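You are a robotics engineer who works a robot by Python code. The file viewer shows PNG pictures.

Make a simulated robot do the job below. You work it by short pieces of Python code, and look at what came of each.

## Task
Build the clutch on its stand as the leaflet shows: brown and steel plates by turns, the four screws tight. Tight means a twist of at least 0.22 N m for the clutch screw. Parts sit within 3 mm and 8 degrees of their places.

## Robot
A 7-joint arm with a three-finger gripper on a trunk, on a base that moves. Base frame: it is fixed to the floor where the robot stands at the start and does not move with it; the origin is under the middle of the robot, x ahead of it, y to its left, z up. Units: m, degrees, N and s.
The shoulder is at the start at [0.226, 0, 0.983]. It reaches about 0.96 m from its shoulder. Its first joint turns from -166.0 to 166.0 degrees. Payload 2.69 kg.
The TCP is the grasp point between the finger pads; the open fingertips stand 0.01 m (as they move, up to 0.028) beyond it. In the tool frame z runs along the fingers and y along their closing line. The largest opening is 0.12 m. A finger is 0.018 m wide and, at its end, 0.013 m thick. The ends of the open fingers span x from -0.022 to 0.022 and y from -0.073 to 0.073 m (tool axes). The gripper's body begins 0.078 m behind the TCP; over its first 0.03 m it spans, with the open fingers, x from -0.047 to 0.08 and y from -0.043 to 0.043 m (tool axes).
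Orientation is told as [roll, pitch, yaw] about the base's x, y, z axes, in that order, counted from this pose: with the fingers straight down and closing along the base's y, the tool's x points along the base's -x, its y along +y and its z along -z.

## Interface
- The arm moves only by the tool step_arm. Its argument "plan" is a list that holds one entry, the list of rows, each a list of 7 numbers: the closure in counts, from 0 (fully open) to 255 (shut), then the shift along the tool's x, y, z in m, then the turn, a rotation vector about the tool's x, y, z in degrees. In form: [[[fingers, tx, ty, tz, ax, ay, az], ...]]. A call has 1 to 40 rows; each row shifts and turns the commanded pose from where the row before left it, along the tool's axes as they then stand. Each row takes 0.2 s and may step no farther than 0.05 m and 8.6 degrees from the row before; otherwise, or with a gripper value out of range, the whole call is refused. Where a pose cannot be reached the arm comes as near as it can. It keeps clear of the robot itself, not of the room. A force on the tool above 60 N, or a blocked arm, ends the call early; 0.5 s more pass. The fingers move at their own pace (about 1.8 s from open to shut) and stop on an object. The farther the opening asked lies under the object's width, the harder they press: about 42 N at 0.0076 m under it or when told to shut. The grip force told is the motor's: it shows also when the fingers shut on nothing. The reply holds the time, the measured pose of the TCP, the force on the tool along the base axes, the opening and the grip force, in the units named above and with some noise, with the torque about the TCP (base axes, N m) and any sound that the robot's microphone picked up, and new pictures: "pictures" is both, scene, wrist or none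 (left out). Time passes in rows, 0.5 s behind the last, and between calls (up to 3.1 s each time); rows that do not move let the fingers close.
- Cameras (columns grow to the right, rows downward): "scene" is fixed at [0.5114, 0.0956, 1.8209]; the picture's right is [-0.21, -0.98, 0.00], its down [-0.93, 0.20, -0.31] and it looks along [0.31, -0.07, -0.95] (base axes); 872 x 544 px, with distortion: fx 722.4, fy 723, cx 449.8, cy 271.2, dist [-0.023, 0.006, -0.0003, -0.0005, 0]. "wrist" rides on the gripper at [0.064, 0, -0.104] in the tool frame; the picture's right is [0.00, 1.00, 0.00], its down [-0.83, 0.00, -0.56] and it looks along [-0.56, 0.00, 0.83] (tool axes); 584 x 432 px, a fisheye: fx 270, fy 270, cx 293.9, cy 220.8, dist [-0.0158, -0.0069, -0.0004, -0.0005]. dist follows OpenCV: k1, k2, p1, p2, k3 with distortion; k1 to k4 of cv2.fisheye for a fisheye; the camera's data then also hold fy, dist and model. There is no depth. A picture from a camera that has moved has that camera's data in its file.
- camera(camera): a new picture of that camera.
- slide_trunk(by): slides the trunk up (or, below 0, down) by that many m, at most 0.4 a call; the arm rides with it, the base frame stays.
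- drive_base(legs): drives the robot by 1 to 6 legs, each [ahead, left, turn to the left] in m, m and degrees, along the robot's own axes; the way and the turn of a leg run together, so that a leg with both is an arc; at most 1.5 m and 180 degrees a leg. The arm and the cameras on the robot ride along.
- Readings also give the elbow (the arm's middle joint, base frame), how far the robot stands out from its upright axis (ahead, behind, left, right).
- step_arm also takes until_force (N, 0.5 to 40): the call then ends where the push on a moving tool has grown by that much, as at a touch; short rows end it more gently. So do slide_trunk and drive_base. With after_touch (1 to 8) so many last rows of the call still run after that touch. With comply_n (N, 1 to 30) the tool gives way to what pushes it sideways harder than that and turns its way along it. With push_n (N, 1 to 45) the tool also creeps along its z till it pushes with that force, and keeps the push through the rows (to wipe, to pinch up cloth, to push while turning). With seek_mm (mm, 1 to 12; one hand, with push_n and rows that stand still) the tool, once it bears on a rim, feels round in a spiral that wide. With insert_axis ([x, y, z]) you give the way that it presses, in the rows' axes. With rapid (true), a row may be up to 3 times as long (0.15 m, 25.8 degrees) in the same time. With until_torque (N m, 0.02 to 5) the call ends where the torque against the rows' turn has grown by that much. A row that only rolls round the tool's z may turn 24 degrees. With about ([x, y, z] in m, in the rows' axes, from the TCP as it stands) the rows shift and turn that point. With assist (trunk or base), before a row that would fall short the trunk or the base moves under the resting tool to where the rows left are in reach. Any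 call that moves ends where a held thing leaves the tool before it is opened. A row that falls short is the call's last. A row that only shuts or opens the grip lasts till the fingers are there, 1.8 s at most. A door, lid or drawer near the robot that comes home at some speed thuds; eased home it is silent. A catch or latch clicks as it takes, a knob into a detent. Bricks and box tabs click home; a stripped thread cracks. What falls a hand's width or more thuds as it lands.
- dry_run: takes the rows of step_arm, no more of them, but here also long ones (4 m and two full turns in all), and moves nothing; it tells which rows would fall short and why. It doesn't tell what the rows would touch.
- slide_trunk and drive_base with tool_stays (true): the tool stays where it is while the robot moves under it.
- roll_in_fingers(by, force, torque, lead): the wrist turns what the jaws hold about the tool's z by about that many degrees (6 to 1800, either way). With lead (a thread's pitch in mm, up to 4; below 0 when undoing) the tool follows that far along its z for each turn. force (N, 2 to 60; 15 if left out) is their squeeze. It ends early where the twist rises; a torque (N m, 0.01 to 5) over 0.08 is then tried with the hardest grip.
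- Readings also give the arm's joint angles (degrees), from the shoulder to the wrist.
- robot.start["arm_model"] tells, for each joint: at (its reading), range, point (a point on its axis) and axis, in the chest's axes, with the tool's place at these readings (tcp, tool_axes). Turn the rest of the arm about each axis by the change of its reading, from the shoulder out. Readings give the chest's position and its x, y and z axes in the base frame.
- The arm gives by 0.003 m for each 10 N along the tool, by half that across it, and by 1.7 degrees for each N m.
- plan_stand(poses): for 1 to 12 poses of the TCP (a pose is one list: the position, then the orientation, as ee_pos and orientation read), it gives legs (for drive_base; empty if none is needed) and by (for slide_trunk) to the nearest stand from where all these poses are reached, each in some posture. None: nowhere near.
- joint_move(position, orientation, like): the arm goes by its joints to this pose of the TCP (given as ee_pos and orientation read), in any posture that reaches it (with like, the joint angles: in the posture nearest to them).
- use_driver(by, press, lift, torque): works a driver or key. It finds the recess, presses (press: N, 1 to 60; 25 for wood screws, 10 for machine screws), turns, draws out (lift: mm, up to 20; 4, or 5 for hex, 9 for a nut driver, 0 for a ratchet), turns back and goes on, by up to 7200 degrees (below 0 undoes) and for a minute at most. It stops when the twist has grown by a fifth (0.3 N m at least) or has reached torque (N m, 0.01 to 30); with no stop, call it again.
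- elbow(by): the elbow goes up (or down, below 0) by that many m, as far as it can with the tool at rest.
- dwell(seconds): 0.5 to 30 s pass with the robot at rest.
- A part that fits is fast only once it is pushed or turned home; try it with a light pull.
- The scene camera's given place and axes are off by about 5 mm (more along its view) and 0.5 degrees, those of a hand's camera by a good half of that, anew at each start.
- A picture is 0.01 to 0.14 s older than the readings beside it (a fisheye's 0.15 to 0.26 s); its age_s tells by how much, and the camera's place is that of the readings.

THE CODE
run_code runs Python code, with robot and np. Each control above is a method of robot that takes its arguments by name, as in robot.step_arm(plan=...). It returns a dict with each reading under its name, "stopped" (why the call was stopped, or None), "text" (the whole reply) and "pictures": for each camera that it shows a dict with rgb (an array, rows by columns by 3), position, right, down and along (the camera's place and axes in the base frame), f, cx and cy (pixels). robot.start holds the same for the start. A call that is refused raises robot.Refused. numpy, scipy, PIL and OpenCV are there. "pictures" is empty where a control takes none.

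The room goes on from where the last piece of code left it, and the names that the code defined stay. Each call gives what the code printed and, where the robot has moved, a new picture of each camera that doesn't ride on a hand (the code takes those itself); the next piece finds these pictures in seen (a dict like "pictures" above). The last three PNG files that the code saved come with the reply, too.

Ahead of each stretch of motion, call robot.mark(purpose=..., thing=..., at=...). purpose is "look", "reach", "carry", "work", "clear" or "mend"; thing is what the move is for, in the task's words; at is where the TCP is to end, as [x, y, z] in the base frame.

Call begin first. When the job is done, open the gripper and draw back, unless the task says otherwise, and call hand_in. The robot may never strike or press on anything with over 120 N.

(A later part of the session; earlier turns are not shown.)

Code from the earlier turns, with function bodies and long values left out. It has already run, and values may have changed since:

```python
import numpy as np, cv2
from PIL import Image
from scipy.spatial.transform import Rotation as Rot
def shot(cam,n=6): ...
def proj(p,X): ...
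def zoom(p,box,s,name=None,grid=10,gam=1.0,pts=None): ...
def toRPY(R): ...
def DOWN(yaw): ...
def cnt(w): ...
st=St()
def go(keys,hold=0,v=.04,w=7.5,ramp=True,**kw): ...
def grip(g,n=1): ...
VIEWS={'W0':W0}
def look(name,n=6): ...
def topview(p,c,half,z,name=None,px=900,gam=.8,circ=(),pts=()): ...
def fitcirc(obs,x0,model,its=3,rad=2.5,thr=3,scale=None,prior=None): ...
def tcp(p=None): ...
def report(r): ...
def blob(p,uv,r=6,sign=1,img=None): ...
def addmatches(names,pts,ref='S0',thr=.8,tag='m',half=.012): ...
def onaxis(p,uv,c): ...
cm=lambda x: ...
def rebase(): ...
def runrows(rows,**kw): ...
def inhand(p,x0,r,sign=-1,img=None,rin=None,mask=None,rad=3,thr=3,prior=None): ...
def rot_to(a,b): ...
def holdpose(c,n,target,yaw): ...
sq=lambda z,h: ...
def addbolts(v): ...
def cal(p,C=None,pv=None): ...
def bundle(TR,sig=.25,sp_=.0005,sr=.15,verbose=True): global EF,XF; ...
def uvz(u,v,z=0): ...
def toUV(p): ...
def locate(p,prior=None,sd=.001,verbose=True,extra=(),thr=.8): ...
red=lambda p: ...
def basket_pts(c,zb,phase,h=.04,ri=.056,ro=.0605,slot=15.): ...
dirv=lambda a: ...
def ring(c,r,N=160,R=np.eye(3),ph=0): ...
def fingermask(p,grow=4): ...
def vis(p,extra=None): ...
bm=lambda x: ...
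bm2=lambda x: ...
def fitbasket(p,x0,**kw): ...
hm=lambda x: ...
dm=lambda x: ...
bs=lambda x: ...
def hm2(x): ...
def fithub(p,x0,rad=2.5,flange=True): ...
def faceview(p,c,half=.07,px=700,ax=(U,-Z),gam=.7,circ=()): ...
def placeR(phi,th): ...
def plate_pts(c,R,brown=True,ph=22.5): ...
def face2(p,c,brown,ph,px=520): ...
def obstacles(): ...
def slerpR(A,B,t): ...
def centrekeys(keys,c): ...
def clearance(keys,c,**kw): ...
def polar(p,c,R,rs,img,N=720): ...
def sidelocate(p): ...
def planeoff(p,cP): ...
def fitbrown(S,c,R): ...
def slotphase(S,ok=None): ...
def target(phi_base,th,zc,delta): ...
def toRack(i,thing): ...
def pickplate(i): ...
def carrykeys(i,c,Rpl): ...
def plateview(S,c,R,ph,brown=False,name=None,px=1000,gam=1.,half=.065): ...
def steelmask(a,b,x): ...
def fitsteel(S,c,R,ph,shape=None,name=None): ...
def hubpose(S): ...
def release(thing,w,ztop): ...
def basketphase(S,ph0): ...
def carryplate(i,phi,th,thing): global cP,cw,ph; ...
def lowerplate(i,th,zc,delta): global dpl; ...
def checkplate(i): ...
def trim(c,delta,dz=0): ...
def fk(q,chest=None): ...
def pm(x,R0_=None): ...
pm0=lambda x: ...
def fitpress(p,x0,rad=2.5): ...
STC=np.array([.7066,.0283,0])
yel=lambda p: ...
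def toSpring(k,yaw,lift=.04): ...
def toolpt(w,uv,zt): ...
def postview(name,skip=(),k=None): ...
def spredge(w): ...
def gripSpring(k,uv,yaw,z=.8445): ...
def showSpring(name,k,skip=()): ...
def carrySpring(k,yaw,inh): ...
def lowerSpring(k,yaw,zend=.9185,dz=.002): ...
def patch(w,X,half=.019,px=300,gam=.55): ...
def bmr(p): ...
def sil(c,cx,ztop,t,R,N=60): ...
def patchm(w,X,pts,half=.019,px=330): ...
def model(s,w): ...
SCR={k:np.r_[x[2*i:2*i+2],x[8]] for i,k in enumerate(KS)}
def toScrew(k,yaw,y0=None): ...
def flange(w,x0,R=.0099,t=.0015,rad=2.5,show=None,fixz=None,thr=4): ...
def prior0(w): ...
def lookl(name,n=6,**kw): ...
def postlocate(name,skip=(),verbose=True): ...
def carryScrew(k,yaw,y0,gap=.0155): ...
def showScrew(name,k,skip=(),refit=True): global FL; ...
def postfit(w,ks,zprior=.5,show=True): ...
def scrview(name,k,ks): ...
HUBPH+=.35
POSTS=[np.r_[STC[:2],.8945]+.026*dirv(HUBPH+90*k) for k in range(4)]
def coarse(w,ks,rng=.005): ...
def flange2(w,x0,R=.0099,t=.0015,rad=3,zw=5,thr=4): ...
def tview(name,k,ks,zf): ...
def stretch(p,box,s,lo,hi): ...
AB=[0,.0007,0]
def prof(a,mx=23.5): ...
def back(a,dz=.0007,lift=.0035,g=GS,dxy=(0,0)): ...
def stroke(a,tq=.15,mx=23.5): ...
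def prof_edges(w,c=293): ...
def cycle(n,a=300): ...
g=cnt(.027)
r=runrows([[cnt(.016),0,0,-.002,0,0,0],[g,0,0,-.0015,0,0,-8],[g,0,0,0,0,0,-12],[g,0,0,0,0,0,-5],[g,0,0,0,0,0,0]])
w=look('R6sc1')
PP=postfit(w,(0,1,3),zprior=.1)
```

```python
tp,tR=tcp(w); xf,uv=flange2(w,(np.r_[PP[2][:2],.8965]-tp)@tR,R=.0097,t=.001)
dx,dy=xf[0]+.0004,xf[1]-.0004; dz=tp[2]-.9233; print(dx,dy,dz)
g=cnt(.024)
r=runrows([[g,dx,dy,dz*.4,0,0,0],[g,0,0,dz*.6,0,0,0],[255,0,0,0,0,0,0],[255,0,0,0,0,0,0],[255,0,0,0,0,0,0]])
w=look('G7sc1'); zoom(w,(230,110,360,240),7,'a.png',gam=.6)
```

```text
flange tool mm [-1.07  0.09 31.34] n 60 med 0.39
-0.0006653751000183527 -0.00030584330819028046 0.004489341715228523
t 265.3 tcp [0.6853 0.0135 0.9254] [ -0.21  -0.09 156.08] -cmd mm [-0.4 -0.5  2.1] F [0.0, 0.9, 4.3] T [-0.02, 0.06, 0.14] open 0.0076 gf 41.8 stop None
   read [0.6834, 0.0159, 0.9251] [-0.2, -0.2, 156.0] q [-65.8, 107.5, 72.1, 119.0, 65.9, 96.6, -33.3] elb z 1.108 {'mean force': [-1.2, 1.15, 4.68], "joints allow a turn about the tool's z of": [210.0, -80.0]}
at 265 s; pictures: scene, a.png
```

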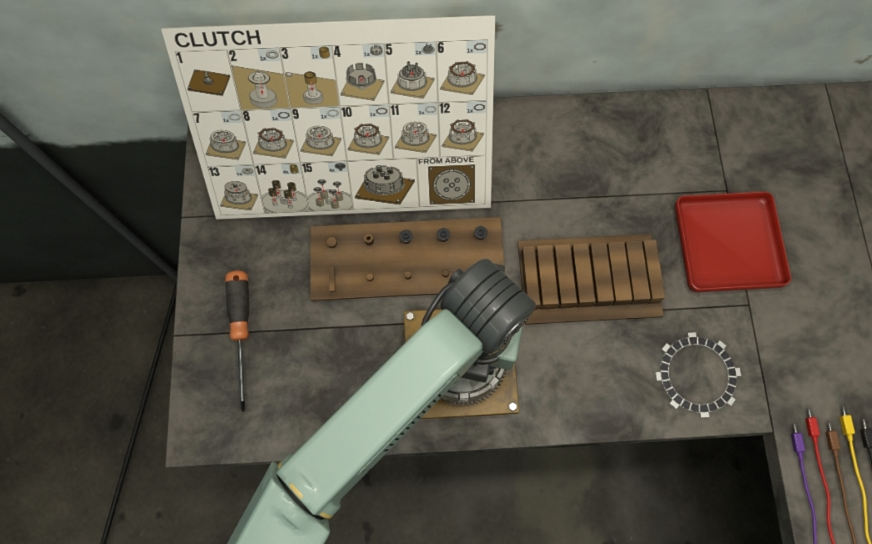

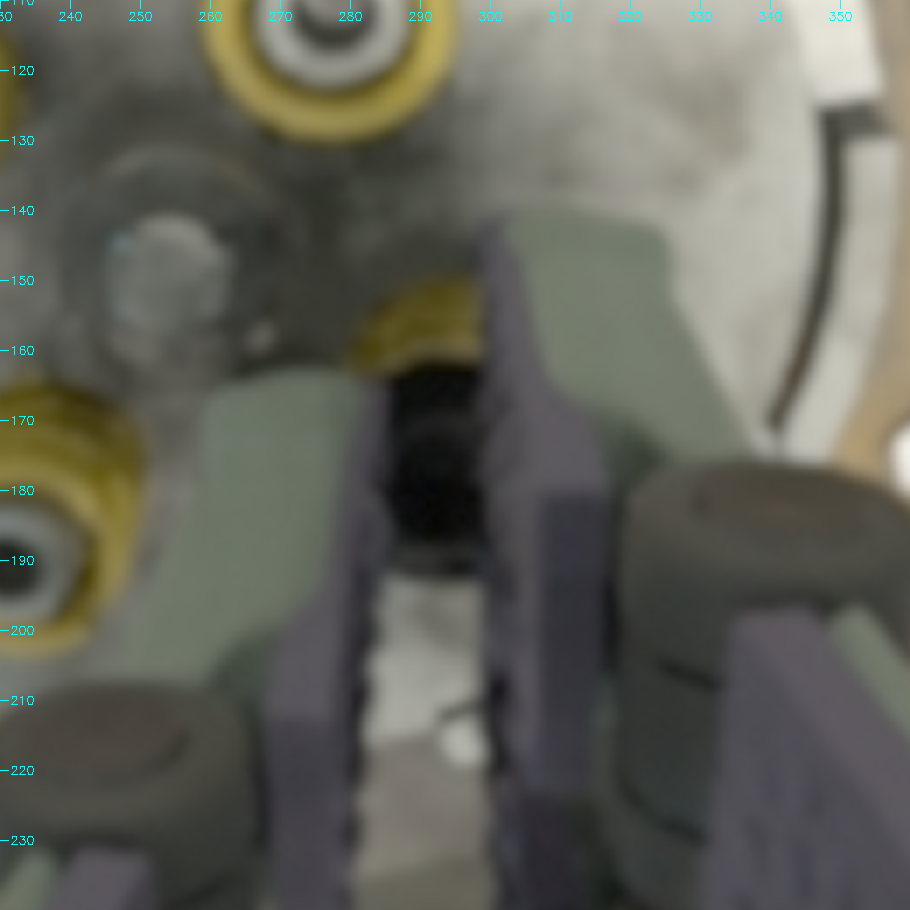

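```python
robot.mark(purpose='mend',thing='clutch screw',at=[.6855,.0135,.9206])
g=cnt(.0255)
r=runrows([[g,0,0,-.002,0,0,0],[g,0,0,0,0,0,9],[g,0,0,0,0,0,9]])
r=runrows([[g,0,0,.0018,0,0,0]]*3,until_force=5)
w=lookl('D8sc1'); tp,tR=tcp(w); xf,uv=flange2(w,(np.r_[PP[2][:2],.8965]-tp)@tR,R=.0097,t=.001); zoom(w,(220,110,360,240),7,'a.png',gam=.6,pts=uv)
```

```text
t 266.3 tcp [0.6851 0.0146 0.9259] [ -0.19   0.06 137.56] -cmd mm [-0.6  0.7  0.6] F [0.0, -0.4, 0.1] T [0.02, 0.04, -0.01] open 0.0255 gf 0.1 stop None
   read [0.6836, 0.0156, 0.9254] [-0.1, -0.1, 137.4] q [-64.9, 104.9, 70.6, 119.1, 67.5, 99.1, -15.9] elb z 1.0924 {"joints allow a turn about the tool's z of": [190.0, -100.0]}
t 267.3 tcp [0.6853 0.0144 0.9204] [ -0.22  -0.24 137.72] -cmd mm [-0.4  0.4  0.5] F [-0.1, -0.8, 0.0] T [0.01, -0.04, -0.02] open 0.0255 gf 0.0 stop None
   read [0.6839, 0.0153, 0.9196] [-0.1, -0.2, 137.6] q [-64.9, 104.6, 71.2, 119.5, 68.0, 98.7, -16.2] elb z 1.0876 {"joints allow a turn about the tool's z of": [190.0, -100.0]}
  locate n 30 inl 30 med 0.27 shift mm [-0.1 -0.4  1.2] [-0.1   0.01 -0.04] sd [0.28 0.24 0.17]
  vis tcp [0.6852 0.0138 0.9215] [ -0.15  -0.18 137.68]
  flange tool mm [ 0.39  0.21 24.99] n 60 med 0.25
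at 267 s; pictures: scene, a.png
```

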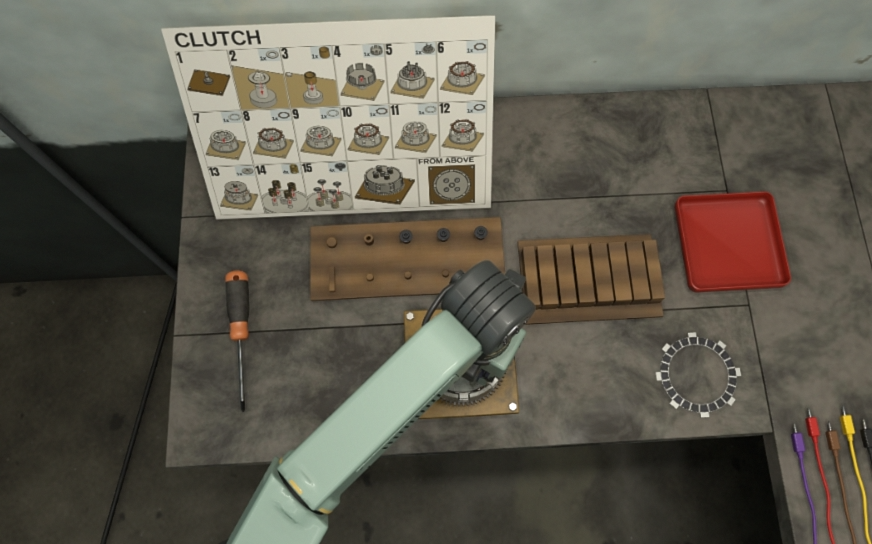

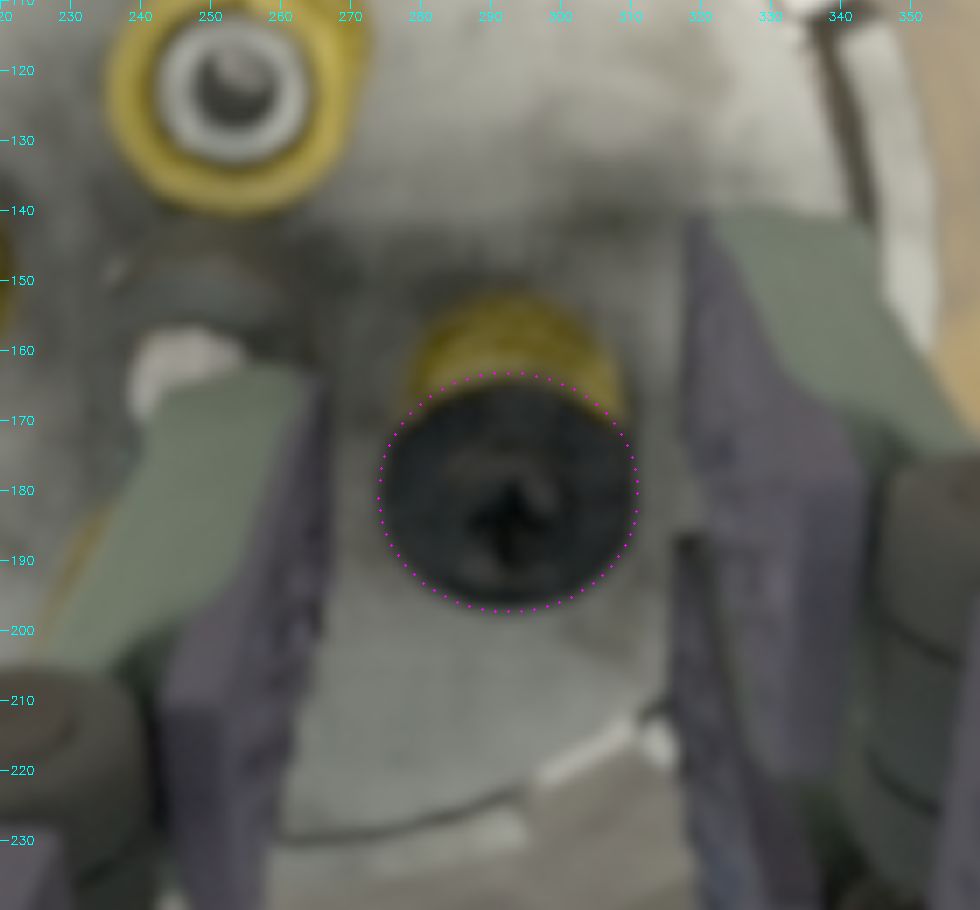

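```python
robot.mark(purpose='work',thing='clutch screw',at=[.6855,.0135,.9203])
r=runrows([[st.g,.0006,0,.0012,0,0,0],[cnt(.010),0,0,0,0,0,0],[cnt(.010),0,0,0,0,0,0],[cnt(.010),0,0,0,0,0,0]])
w=look('G8sc1'); zoom(w,(220,110,360,240),7,'a.png',gam=.6)
```

```text
t 268.8 tcp [0.6861 0.0123 0.9175] [ -0.17  -0.05 137.89] -cmd mm [ 0.4 -1.1 -2.7] F [-1.3, 0.7, 0.2] T [0.01, 0.03, 0.05] open 0.0191 gf 34.2 stop None
   read [0.6845, 0.0135, 0.918] [-0.1, -0.2, 137.7] q [-64.8, 104.5, 71.5, 119.5, 68.2, 98.5, -16.3] elb z 1.0863 {'mean force': [-0.71, -0.74, 0.29], "joints allow a turn about the tool's z of": [190.0, -100.0]}
at 269 s; pictures: scene, a.png
```

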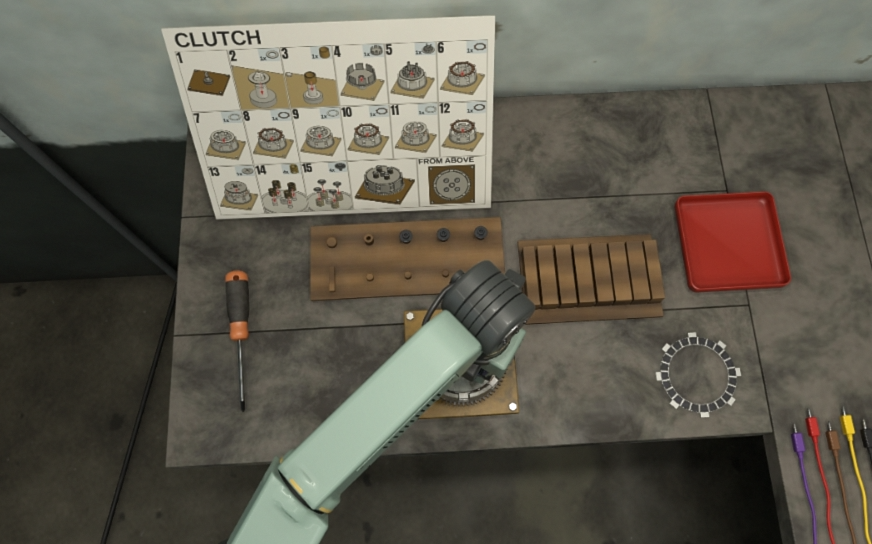

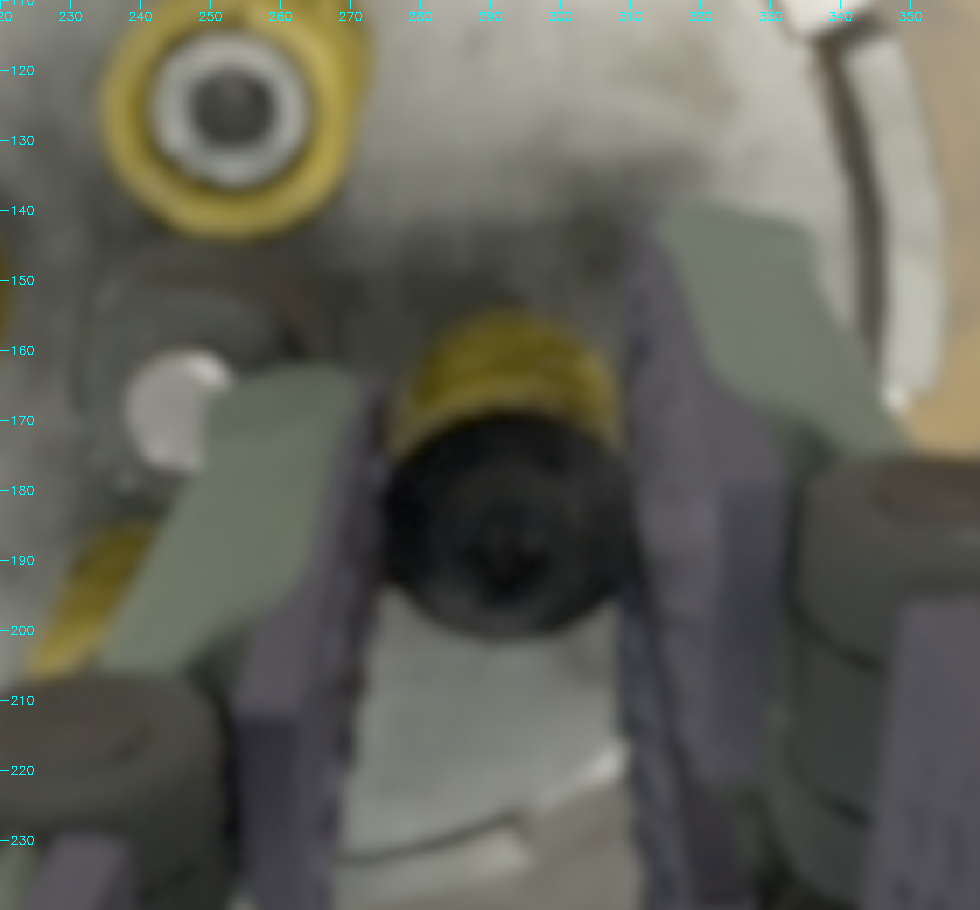

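```python
r=runrows([[st.g,0,0,0,0,0,1.5]]*20,until_torque=.33); print(r['text'][-200:])
w=look('T8sc1'); zoom(w,(220,110,360,240),7,'a.png',gam=.6)
```

```text
t 275.5 tcp [0.6859 0.0145 0.9179] [  0.11  -0.23 108.01] -cmd mm [ 0.3  1.1 -2.3] F [-2.2, 4.3, -0.2] T [0.04, 0.02, 0.19] open 0.0183 gf 33.1 stop None
   read [0.6834, 0.0148, 0.918] [0.2, -0.2, 107.9] q [-64.5, 103.5, 70.9, 119.4, 68.5, 99.7, 13.2] elb z 1.0823 {"joints allow a turn about the tool's z of": [160.0, -110.0]}
49]
robot x, y, heading: [0.069, -0.0004, -0.1]
stands out: [0.666, 0.306, 0.367, 0.306]
chest position: [0.1957, 0.0001, 0.9867]
chest axes: [[1.0, 0.0, 0.0], [0.0, 1.0, -0.0001], [0.0, 0.0001, 1.0]]
at 276 s; pictures: scene, a.png
```

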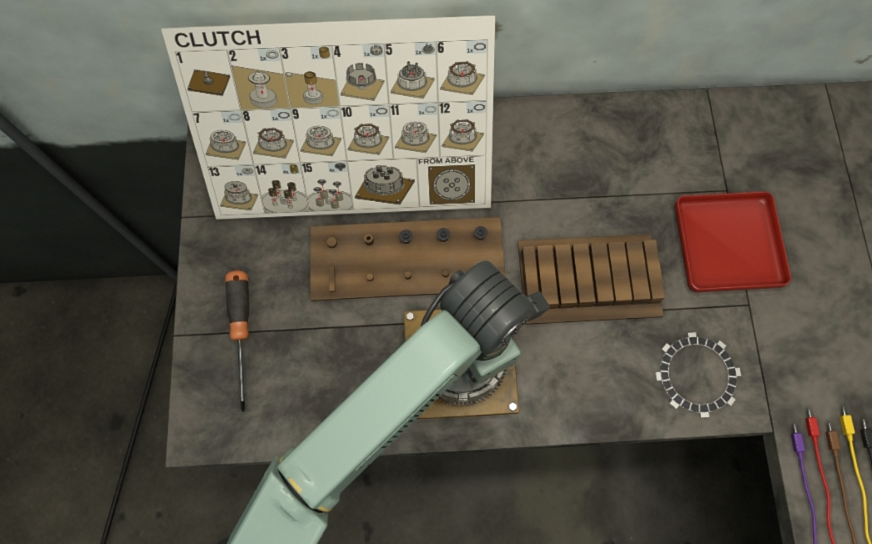

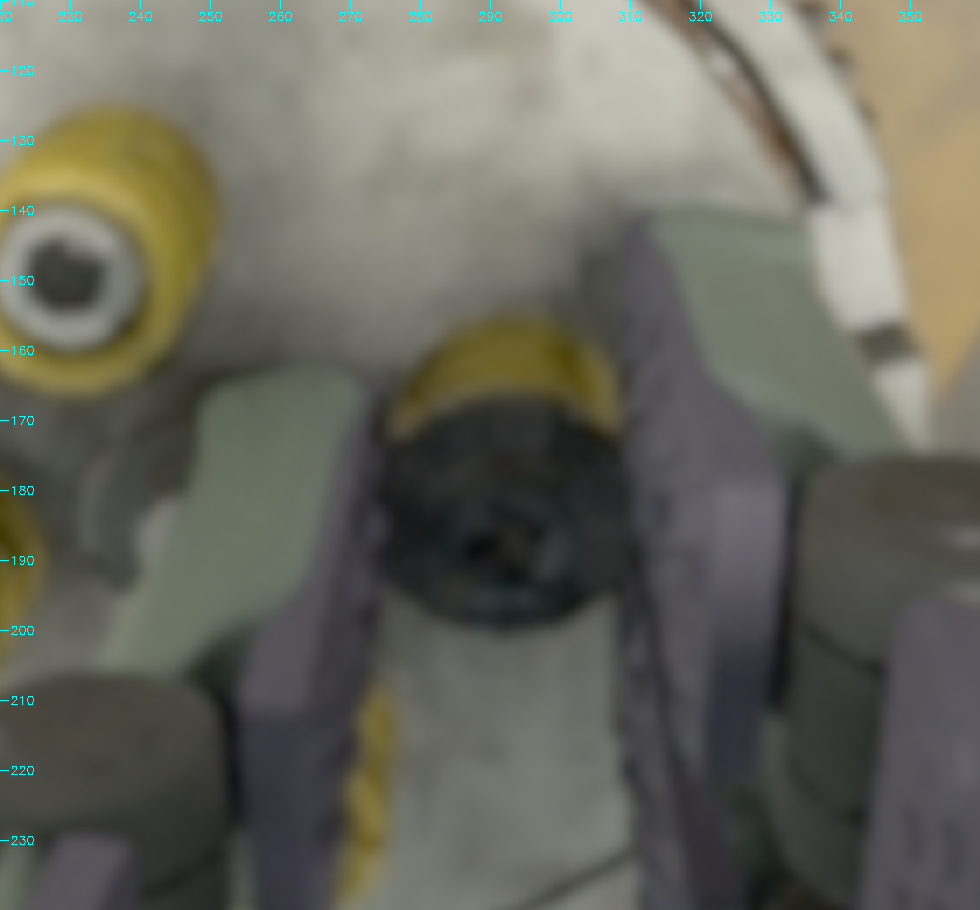

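```python
w3=shot('wrist',30)
A=stretch(VIEWS['D8sc1'],(272,163,312,203),11,0,30); B=stretch(VIEWS['G8sc1'],(272,167,312,207),11,0,25); C=stretch(w3,(272,166,312,206),11,0,30)
Image.fromarray(np.hstack([A,B,C])).save('a.png')
for i in range(2):
    r=robot.dwell(seconds=.5); st.r=r; print(r['clock'],r['wrist_torque'],r['mean force'],r['gripper_force'])
```

```text
276.0 [0.09, 0.06, 0.19] [-2.18, 3.18, -0.35] 32.4
276.5 [0.11, 0.03, 0.2] [-1.88, 3.47, 0.36] 32.6
at 277 s; pictures: scene, a.png
```

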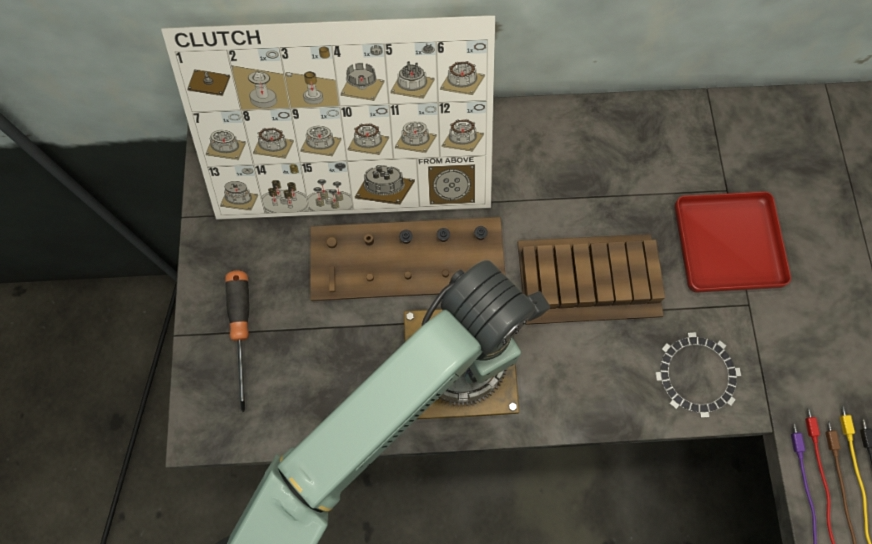

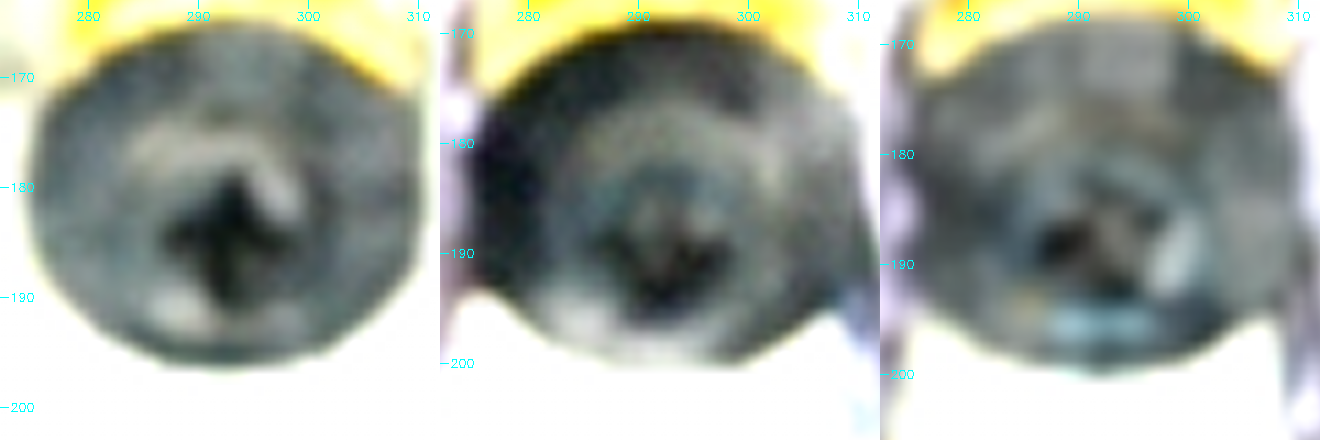

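```python
g=cnt(.0235)
r=runrows([[g,0,0,0,0,0,0],[g,0,0,-.0005,0,0,-14],[g,0,0,0,0,0,-14],[255,0,0,0,0,0,0],[255,0,0,0,0,0,0],[255,0,0,0,0,0,0]])
wA=shot('wrist',20)
r=runrows([[255,0,0,0,0,0,3.]]*5)
wB=shot('wrist',20); T=[r['wrist_torque'][2]]
for i in range(3):
    r=robot.dwell(seconds=.5); st.r=r; T.append(r['wrist_torque'][2]); print(r['clock'],r['wrist_torque'],r['mean force'],r['gripper_force'])
print(T,np.mean(T))
Image.fromarray(np.hstack([stretch(wA,(272,165,312,205),11,0,30),stretch(wB,(272,165,312,205),11,0,30)])).save('a.png'); zoom(wB,(220,110,360,240),7,'b.png',gam=.6)
```

```text
t 279.3 tcp [0.6863 0.0129 0.9205] [ -0.12  -0.25 135.8 ] -cmd mm [ 0.6 -0.5 -0.3] F [0.5, -0.4, -0.1] T [0.0, 0.0, 0.07] open 0.0188 gf 41.8 stop None
   read [0.6844, 0.0145, 0.9202] [-0.1, -0.3, 135.7] q [-65.9, 107.7, 73.0, 119.4, 66.2, 95.7, -13.0] elb z 1.1067 {'mean force': [0.2, 0.49, -0.28], "joints allow a turn about the tool's z of": [190.0, -80.0]}
t 280.7 tcp [0.6847 0.0152 0.9188] [  0.09  -0.17 120.98] -cmd mm [-1.   1.8 -2. ] F [-2.9, 2.6, 0.9] T [0.07, 0.12, 0.2] open 0.0188 gf 41.8 stop None
   read [0.6862, 0.0147, 0.9194] [0.1, -0.2, 120.8] q [-65.2, 105.4, 71.8, 119.3, 67.4, 97.9, 1.0] elb z 1.094 {"joints allow a turn about the tool's z of": [170.0, -90.0]}
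281.2 [0.05, 0.08, 0.19] [-2.45, 2.35, -0.17] 42.0
281.7 [0.03, 0.05, 0.25] [-2.0, 2.7, 0.4] 41.7
282.2 [0.05, 0.05, 0.2] [-1.94, 2.3, -0.06] 42.0
[0.2, 0.19, 0.25, 0.2] 0.21000000000000002
at 282 s; pictures: scene, a.png, b.png
```

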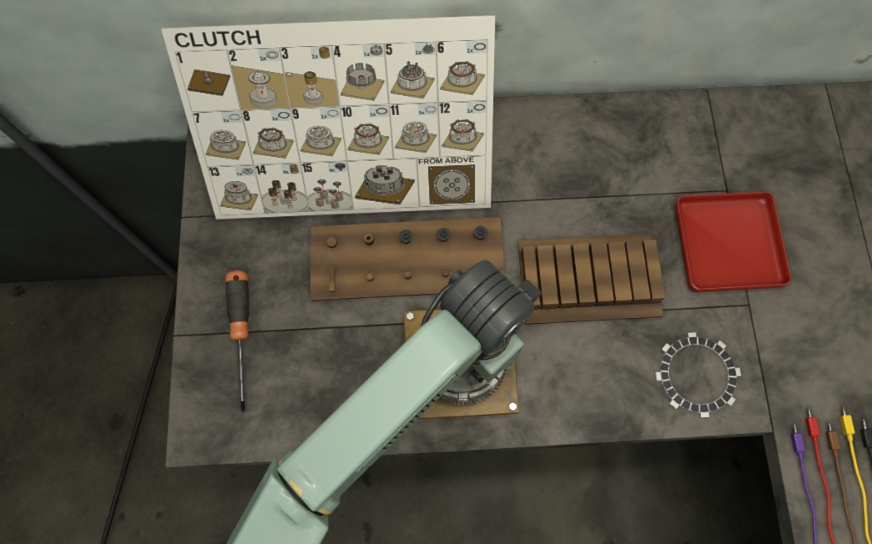

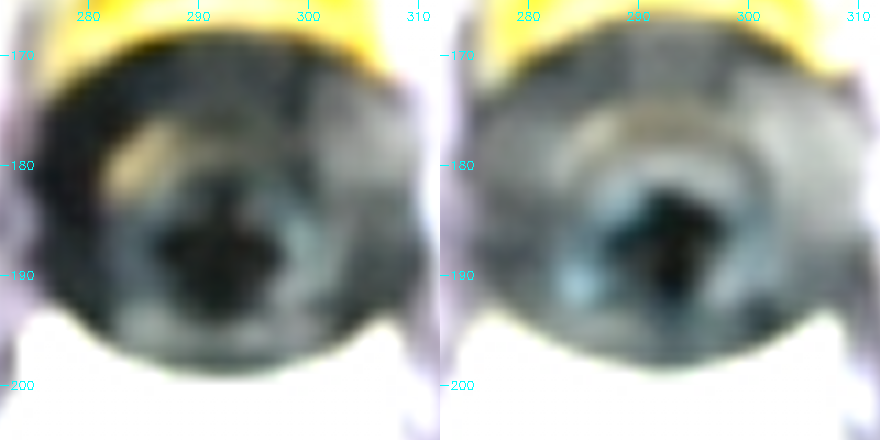

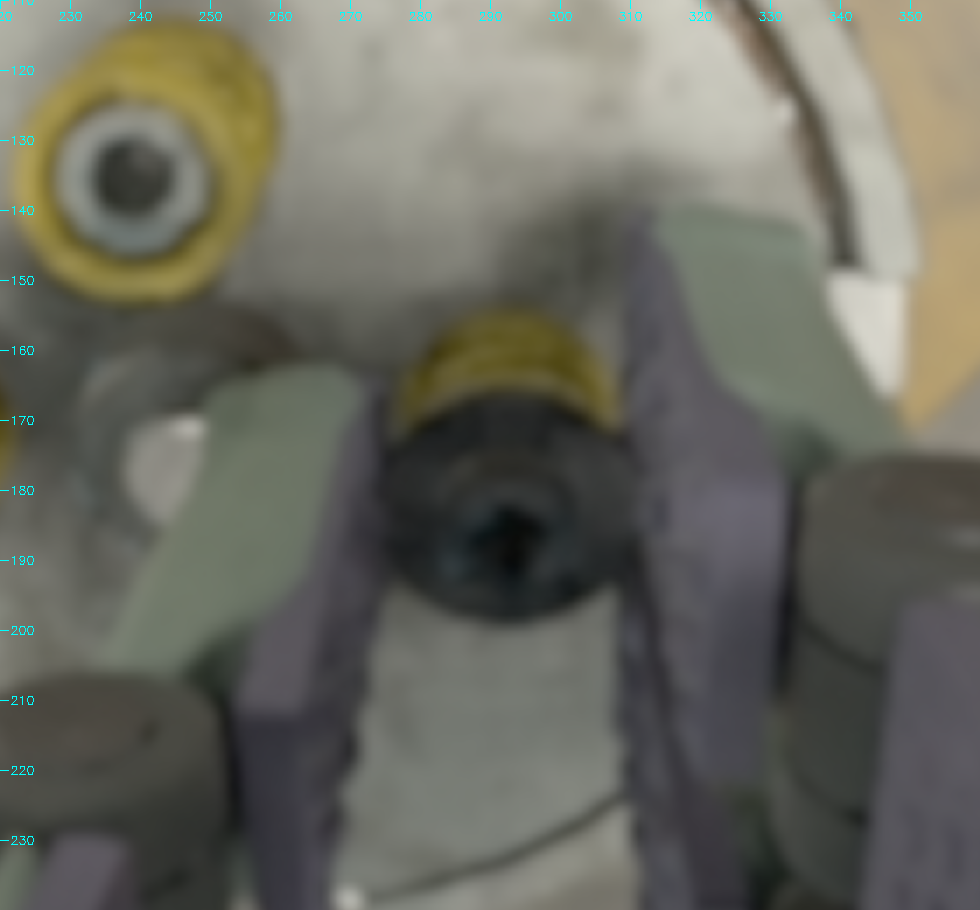

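```python
r=runrows([[255,0,0,0,0,0,.4]]*8)
T=[r['wrist_torque'][2]]
for i in range(3):
    r=robot.dwell(seconds=.5); st.r=r; T.append(r['wrist_torque'][2]); print(r['clock'],r['wrist_torque'],r['mean force'],r['gripper_force'])
print(T,np.mean(T))
TT=np.array([l['wrist_torque'] for l in st.log if np.linalg.norm(l['wrist_force'])<1.5 and l['gripper_force']<1]); print(len(TT),TT.mean(0),TT.std(0))
print(robot.camera(camera='wrist').keys())
```

```text
t 284.0 tcp [0.6846 0.014  0.9194] [ -0.07  -0.37 117.93] -cmd mm [-1.   0.6 -1.4] F [-0.6, 3.6, 0.5] T [0.1, 0.0, 0.25] open 0.0188 gf 42.0 stop None
   read [0.6861, 0.0146, 0.9194] [-0.1, -0.5, 117.8] q [-65.0, 105.1, 71.6, 119.4, 67.7, 98.2, 3.8] elb z 1.092 {"joints allow a turn about the tool's z of": [170.0, -100.0]}
284.5 [0.06, -0.03, 0.28] [-0.39, 3.2, -0.05] 42.5
285.0 [0.07, -0.01, 0.28] [-0.33, 3.38, 0.09] 41.8
285.5 [0.06, -0.03, 0.27] [-0.16, 3.1, 0.22] 41.9
[0.25, 0.28, 0.28, 0.27] 0.27
61 [ 0.0007 -0.002  -0.0023] [0.0208 0.0197 0.0212]
dict_keys(['stopped', 'text', 'taken', 'pictures'])
at 285 s; pictures: scene
```

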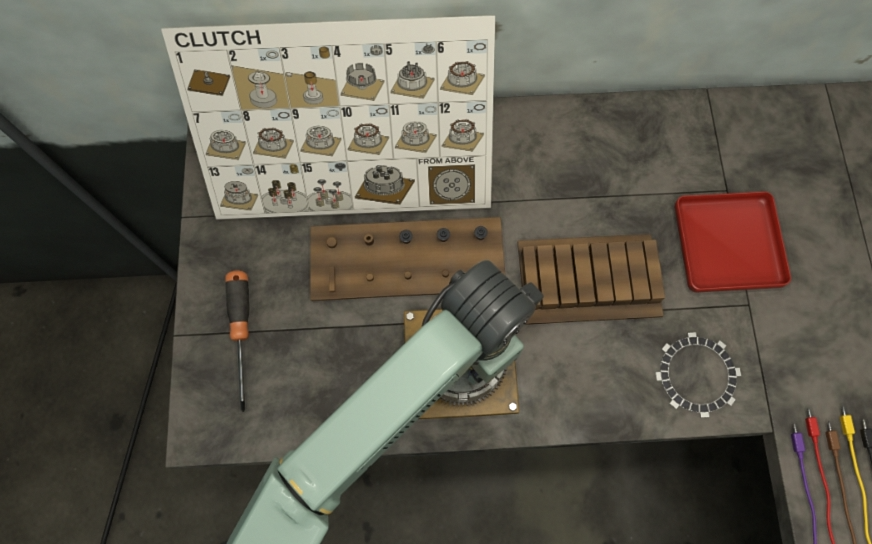

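```python
def twist(n=3):
    T=[st.r['wrist_torque'][2]]
    for i in range(n):
        r=robot.dwell(seconds=.5); st.r=r; T.append(r['wrist_torque'][2])
    print('twist',T,round(float(np.mean(T)),3),'F',r['mean force'],'gf',r['gripper_force'],'open',r['opening']); return np.mean(T)
r=runrows([[255,0,0,0,0,0,.5]]*6); twist(2)
wC=shot('wrist',20); Image.fromarray(np.hstack([stretch(wB,(272,165,312,205),11,0,30),stretch(wC,(272,165,312,205),11,0,30)])).save('a.png'); print(r['text'])
```

```text
t 286.8 tcp [0.6861 0.0136 0.92  ] [  0.08  -0.33 115.34] -cmd mm [ 0.5  0.1 -0.8] F [-3.4, 3.6, -0.2] T [0.07, 0.07, 0.25] open 0.0188 gf 41.6 stop None
   read [0.6861, 0.0147, 0.9194] [0.2, -0.2, 115.3] q [-64.9, 104.7, 71.4, 119.4, 67.8, 98.6, 6.3] elb z 1.0903 {"joints allow a turn about the tool's z of": [170.0, -100.0]}
twist [0.25, 0.33, 0.27] 0.283 F [-2.92, 3.58, -0.14] gf 41.6 open 0.0188
clock: 286.8
ee_pos: [0.6861, 0.0147, 0.9194]
orientation: [0.2, -0.2, 115.3]
wrist_force: [-3.4, 3.6, -0.2]
wrist_torque: [0.07, 0.07, 0.25]
opening: 0.0188
gripper_force: 41.6
joint angles: [-64.9, 104.7, 71.4, 119.4, 67.8, 98.6, 6.3]
elbow: [0.4721, 0.2977, 1.0903]
joints allow a turn about the tool's z of: [170.0, -100.0]
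trunk travel left (down, up): [-0.564, 0.049]
robot x, y, heading: [0.0691, -0.0004, -0.1]
stands out: [0.666, 0.306, 0.367, 0.306]
chest position: [0.1956, 0.0002, 0.9868]
chest axes: [[1.0, 0.0001, 0.0001], [-0.0001, 1.0, -0.0003], [-0.0001, 0.0003, 1.0]]
at 288 s; pictures: scene, a.png
```

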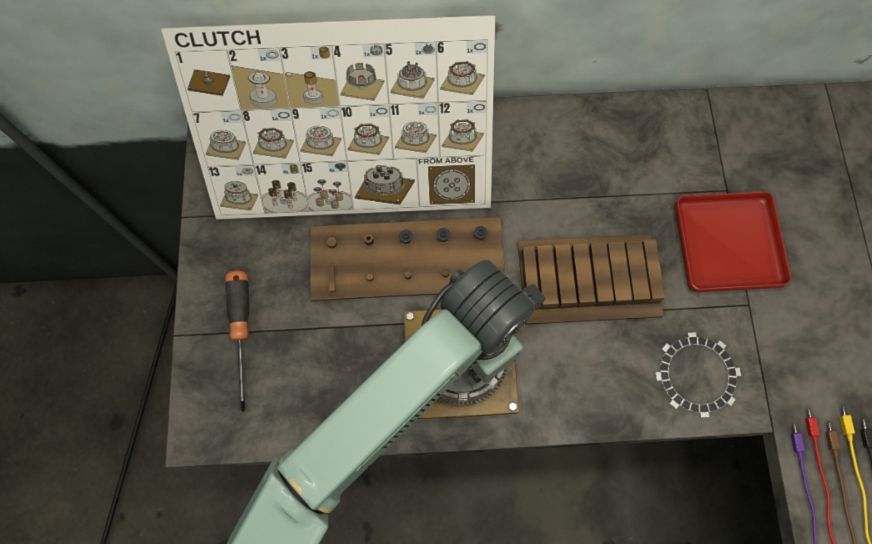

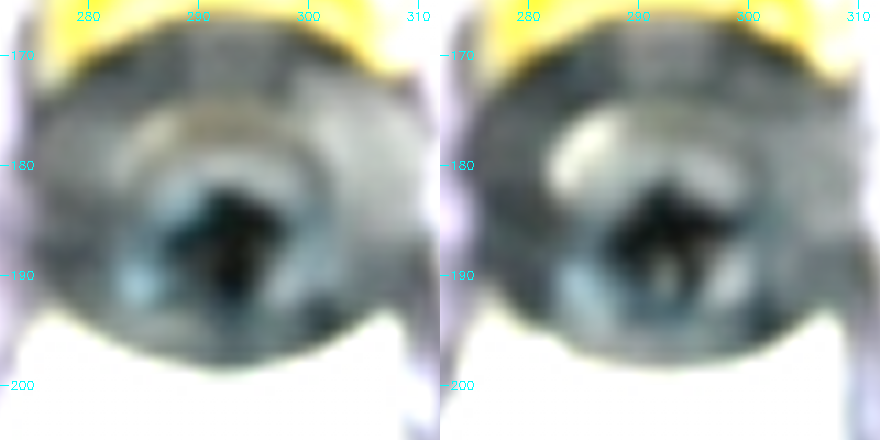

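```python
r=runrows([[255,0,0,0,0,0,a] for a in(1,1,1,1,.8,.6,.4,.2)]); twist(2)
wD=shot('wrist',20); Image.fromarray(np.hstack([stretch(q,(272,165,312,205),11,0,30) for q in(wB,wC,wD)])).save('a.png')
```

```text
t 289.5 tcp [0.6844 0.0144 0.9196] [  0.31  -0.08 109.26] -cmd mm [-1.2  1.  -1.2] F [-3.1, 1.7, 0.3] T [-0.01, 0.04, 0.26] open 0.0185 gf 42.1 stop None
   read [0.6861, 0.0145, 0.9194] [0.4, 0.0, 109.1] q [-64.7, 103.7, 70.9, 119.2, 68.1, 99.4, 12.2] elb z 1.0817 {"joints allow a turn about the tool's z of": [160.0, -110.0]}
twist [0.26, 0.27, 0.25] 0.26 F [-2.74, 1.08, -0.04] gf 41.5 open 0.0185
at 291 s; pictures: scene, a.png
```

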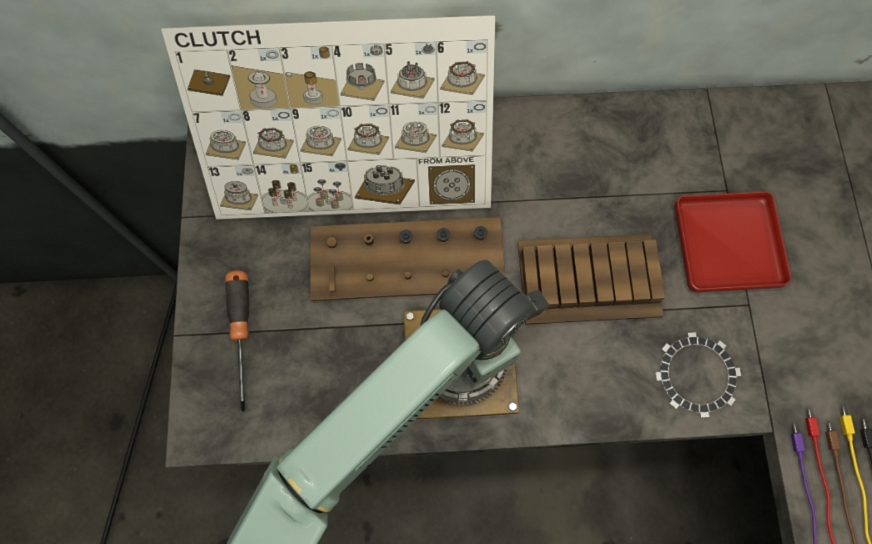

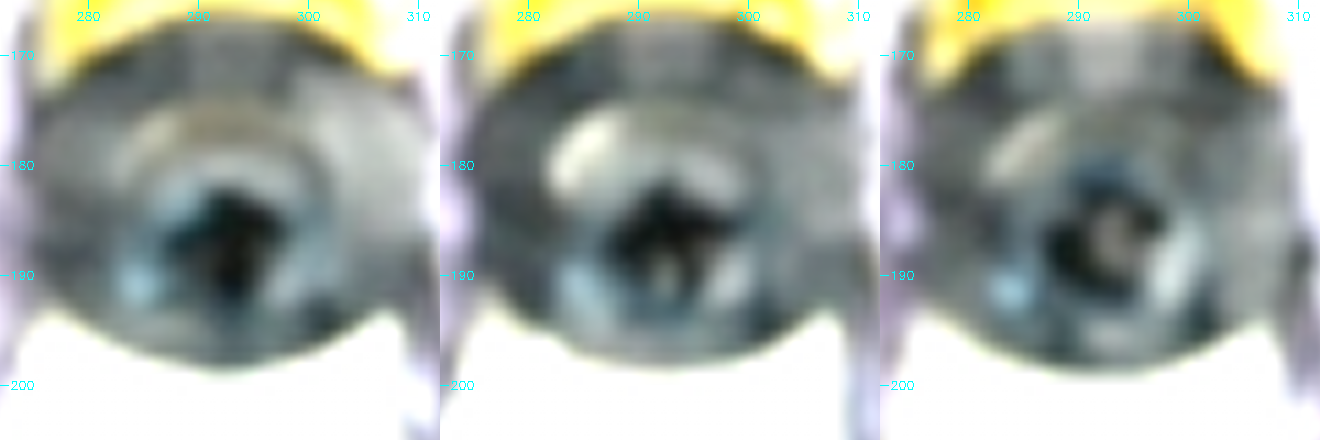

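```python
rebase(); st.p=np.r_[.6853,.0140,.9203]
robot.mark(purpose='clear',thing='clutch screw',at=[.6853,.014,.945])
r=grip(cnt(.024),1)
def toScrew(k,yaw,y0):
    s=SCR[k]; robot.mark(purpose='reach',thing='clutch screw',at=[round(s[0],4),round(s[1],4),.85])
    a=st.p; d=np.r_[s[:2]-a[:2],0]; e=d/np.linalg.norm(d); Y=lambda f:DOWN(y0+f*(yaw-y0))
    r=go([(np.r_[a[:2],.946],None,None,.016),(np.r_[(a+d*.3)[:2],.946],Y(.35),None),(np.r_[(a+d*.6)[:2],.936],Y(.7),cnt(.02)),(np.r_[(s-e*.006)[:2],.888],DOWN(yaw),cnt(.016)),(np.r_[s[:2],.859],None,None,.02)],hold=1,w=8.4)
    w=lookl('W'+k); tp,tR=tcp(w); xf,uv=flange(w,(s-tp)@tR,fixz=True,rad=4)
    zoom(w,(240,120,350,230),7,'a.png',gam=.6,pts=uv); return w,xf
w,xf=toScrew('sc2',100,109)
im=patch(w,POSTS[2],half=.04,px=600,gam=.7); Image.fromarray(im).save('b.png')
```

```text
t 291.1 tcp [0.6861 0.0135 0.9196] [ -0.07   0.27 108.7 ] -cmd mm [ 0.8 -0.5 -0.7] F [0.2, 0.7, -0.1] T [0.0, 0.01, 0.01] open 0.024 gf 0.1 stop None
   read [0.6852, 0.0156, 0.9186] [0.0, 0.1, 108.7] q [-64.8, 103.6, 70.8, 119.4, 68.5, 99.2, 12.6] elb z 1.0827 {'mean force': [-1.29, 0.78, -0.26], "joints allow a turn about the tool's z of": [160.0, -110.0]}
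t 293.7 tcp [0.9072 0.0658 0.8594] [-0.22 -0.09 99.16] -cmd mm [ 2.1 -2.4  0.4] F [0.4, -0.4, 0.4] T [0.03, 0.01, 0.03] open 0.0163 gf 0.0 stop None
   read [0.9061, 0.0661, 0.8576] [-0.3, -0.1, 99.1] q [-42.8, 98.4, 84.8, 72.5, 83.7, 97.4, 50.5] elb z 1.0452 {"joints allow a turn about the tool's z of": [120.0, -220.0]}
  locate n 10 inl 10 med 0.2 shift mm [-0.5 -0.4 -0. ] [0.01 0.02 0.03] sd [0.48 0.4  0.56]
  vis tcp [0.9067 0.0654 0.8594] [-0.2  -0.1  99.19]
flange tool mm [-3.15  1.25 38.67] n 27 med 0.28
at 294 s; pictures: scene, a.png, b.png
```

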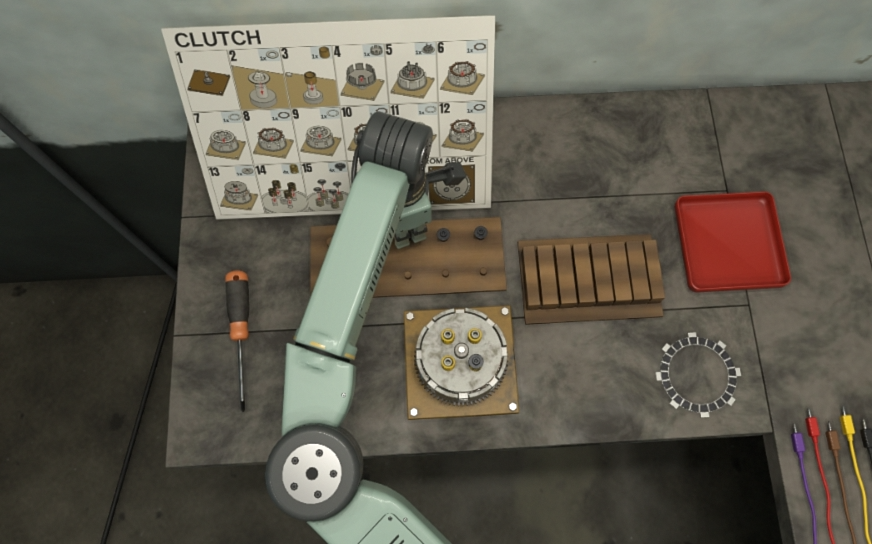

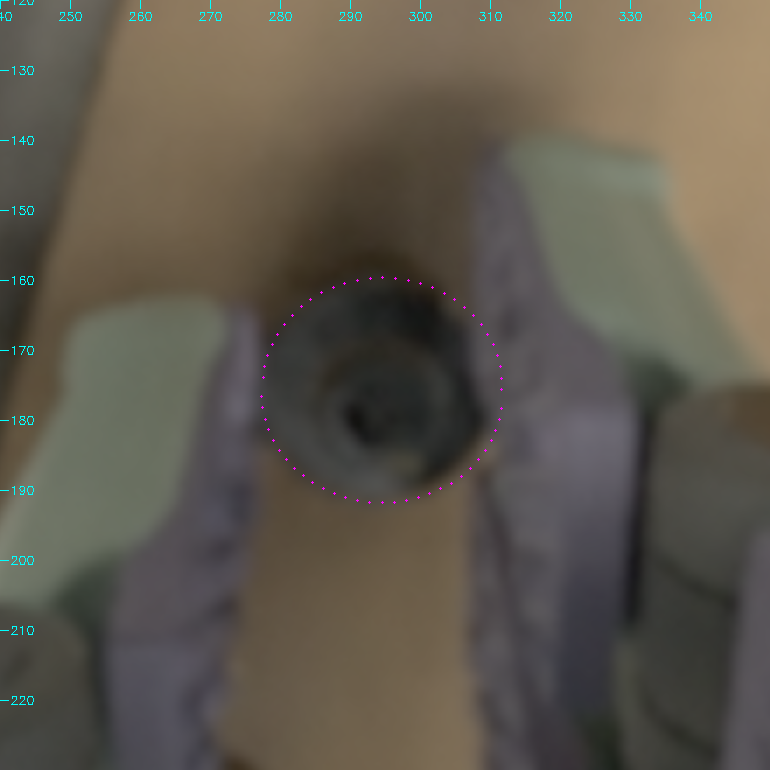

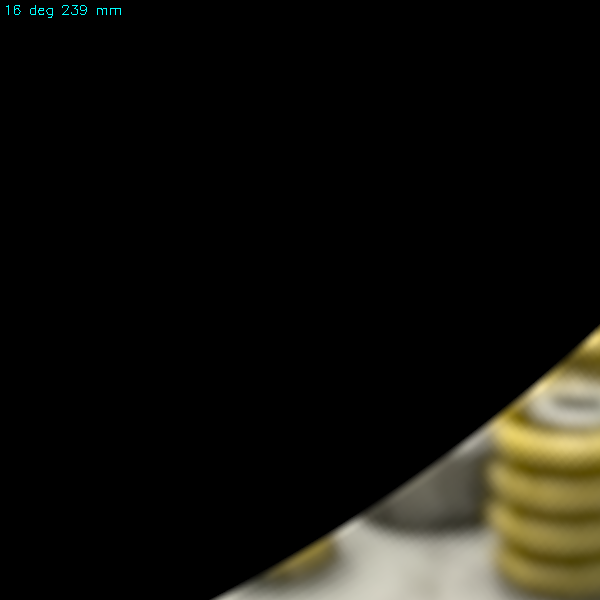

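```python
S=shot('scene',12)
def hubfit(S,ks,x0):
    m=lambda x:[ring(np.r_[x[0],x[1],.8945]+.026*dirv(x[2]+90*k),.003,24) for k in ks]
    return fitcirc([(S,i,1,None,None) for i in range(len(ks))],x0,m,rad=2)
x=hubfit(S,(0,1,3),[*STC[:2],32.]); print(HUBPH)
topview(cal(S),np.r_[STC[:2],.872],.095,.872,'a.png',circ=[(STC,.068)])
VIEWS['S_sc1']=S
print([k for k in VIEWS])
```

```text
fit [ 0.7067  0.0282 33.3583] med px 0.1 n [20, 19, 18]
36.70277514696249
['W0', 'W1', 'S0', 'W2', 'W3', 'W4', 'W5', 'W6', 'W7', 'W8', 'W9', 'W10', 'W11', 'W12', 'W13', 'W14', 'W15', 'W16', 'W17', 'S1', 'W18', 'W19', 'W20', 'W21', 'W22', 'W23', 'W24', 'W25', 'Wa', 'Wb', 'Wr4', 'Wg4', 'W27', 'W28', 'Wr1', 'Wg1', 'Wc1', 'Wl1', 'Wr5', 'Wg5', 'Wc5', 'Wl5', 'Wr2', 'Wg2', 'Wc2', 'Wl2', 'Wr6', 'Wg6', 'Wc6', 'Wl6', 'Wr3', 'Wg3', 'Wc3', 'Wl3', 'W30', 'W31', 'W32', 'W33', 'W34', 'W35', 'Wsp4', 'Wsp4b', 'Gsp4', 'Hsp4', 'H2sp4', 'H3sp4', 'H4sp4', 'Rsp4', 'Wsp3', 'Gsp3', 'Hsp3', 'H2sp3', 'Wsp1', 'Gsp1', 'Hsp1', 'H2sp1', 'H3sp1', 'Wsp2', 'Gsp2', 'Hsp2', 'H2sp2', 'Wsc1', 'Dsc1', 'Gsc1', 'Hsc1', 'H2sc1', 'H3sc1', 'T1sc1', 'R1sc1', 'D2sc1', 'G2sc1', 'T2sc1', 'G3sc1', 'G4sc1', 'T4sc1', 'T5sc1', 'T6sc1', 'R6sc1', 'G7sc1', 'D8sc1', 'G8sc1', 'T8sc1', 'Wsc2', 'S_sc1']
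at 294 s; pictures: a.png
```

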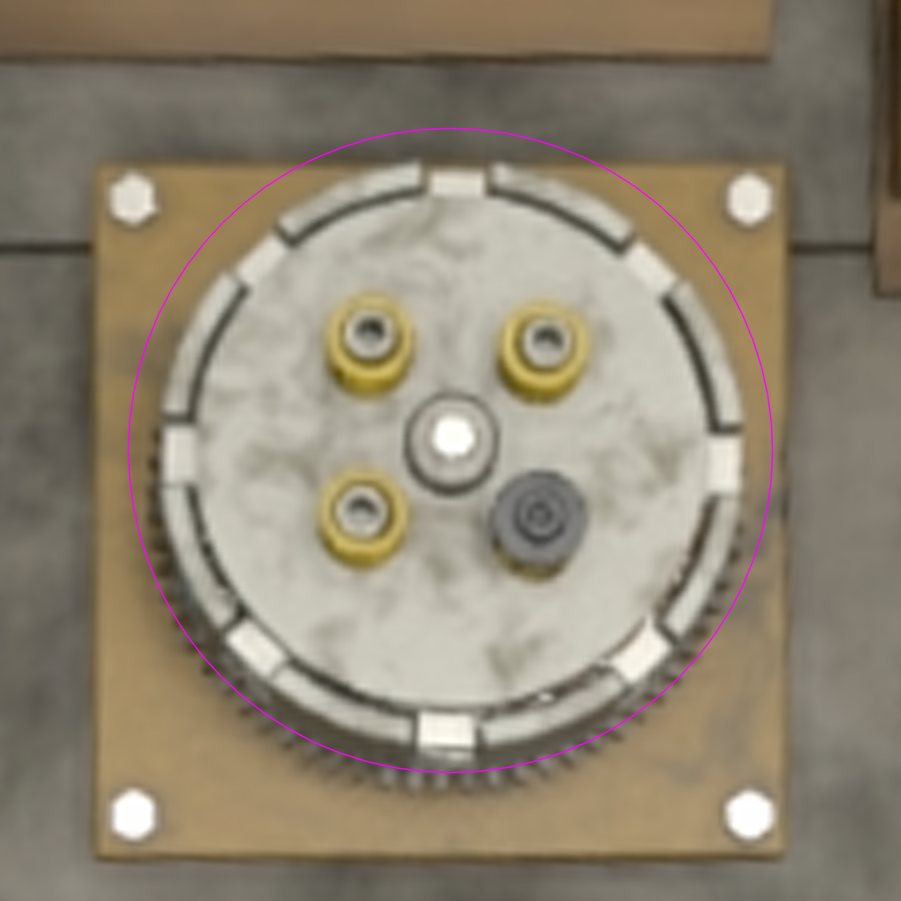

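```python
def setHub(ph):
    global HUBPH,POSTS
    HUBPH=ph; POSTS=[np.r_[STC[:2],.8945]+.026*dirv(HUBPH+90*k) for k in range(4)]
setHub(33.35)
HG=np.array([-.0003,.0007,.0293])  # flange top centre in the tool frame with the head gripped
def downOnScrew(k,xf):
    dz=xf[2]-.0297; q=Rot.from_matrix(st.R.T@DOWN(toRPY(st.R)[2])).as_rotvec(degrees=True)
    rows=[[st.g,xf[0]-HG[0],xf[1]-HG[1],.002,*q.tolist()]]+[[st.g,0,0,(dz-.002+.0015)/4,0,0,0]]*4
    r=runrows(rows,until_force=3.5)
    w=lookl('D'+k); tp,tR=tcp(w); x,uv=flange(w,(SCR[k]-tp)@tR,fixz=True,rad=3); zoom(w,(240,120,350,230),7,'a.png',gam=.6,pts=uv); return w,x
w,xf=downOnScrew('sc2',xf)
```

```text
t 295.0 tcp [0.9053 0.0664 0.8501] [-0.28 -0.04 99.26] -cmd mm [-0.4 -1.7  1.2] F [0.0, -0.7, 2.8] T [-0.02, 0.02, 0.01] open 0.0163 gf 0.0 stop None
   read [0.9039, 0.0682, 0.85] [-0.4, -0.1, 99.1] q [-43.4, 97.7, 85.2, 73.3, 84.2, 96.7, 50.3] elb z 1.0368 {"joints allow a turn about the tool's z of": [120.0, -220.0]}
  locate n 9 inl 9 med 0.11 shift mm [0.4 1.4 0.3] [ 0.03 -0.01 -0.04] sd [0.48 0.4  0.56]
  vis tcp [0.9058 0.0679 0.8504] [-0.29 -0.06 99.22]
flange tool mm [-0.61  0.17 29.74] n 24 med 0.23
at 295 s; pictures: scene, a.png
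```

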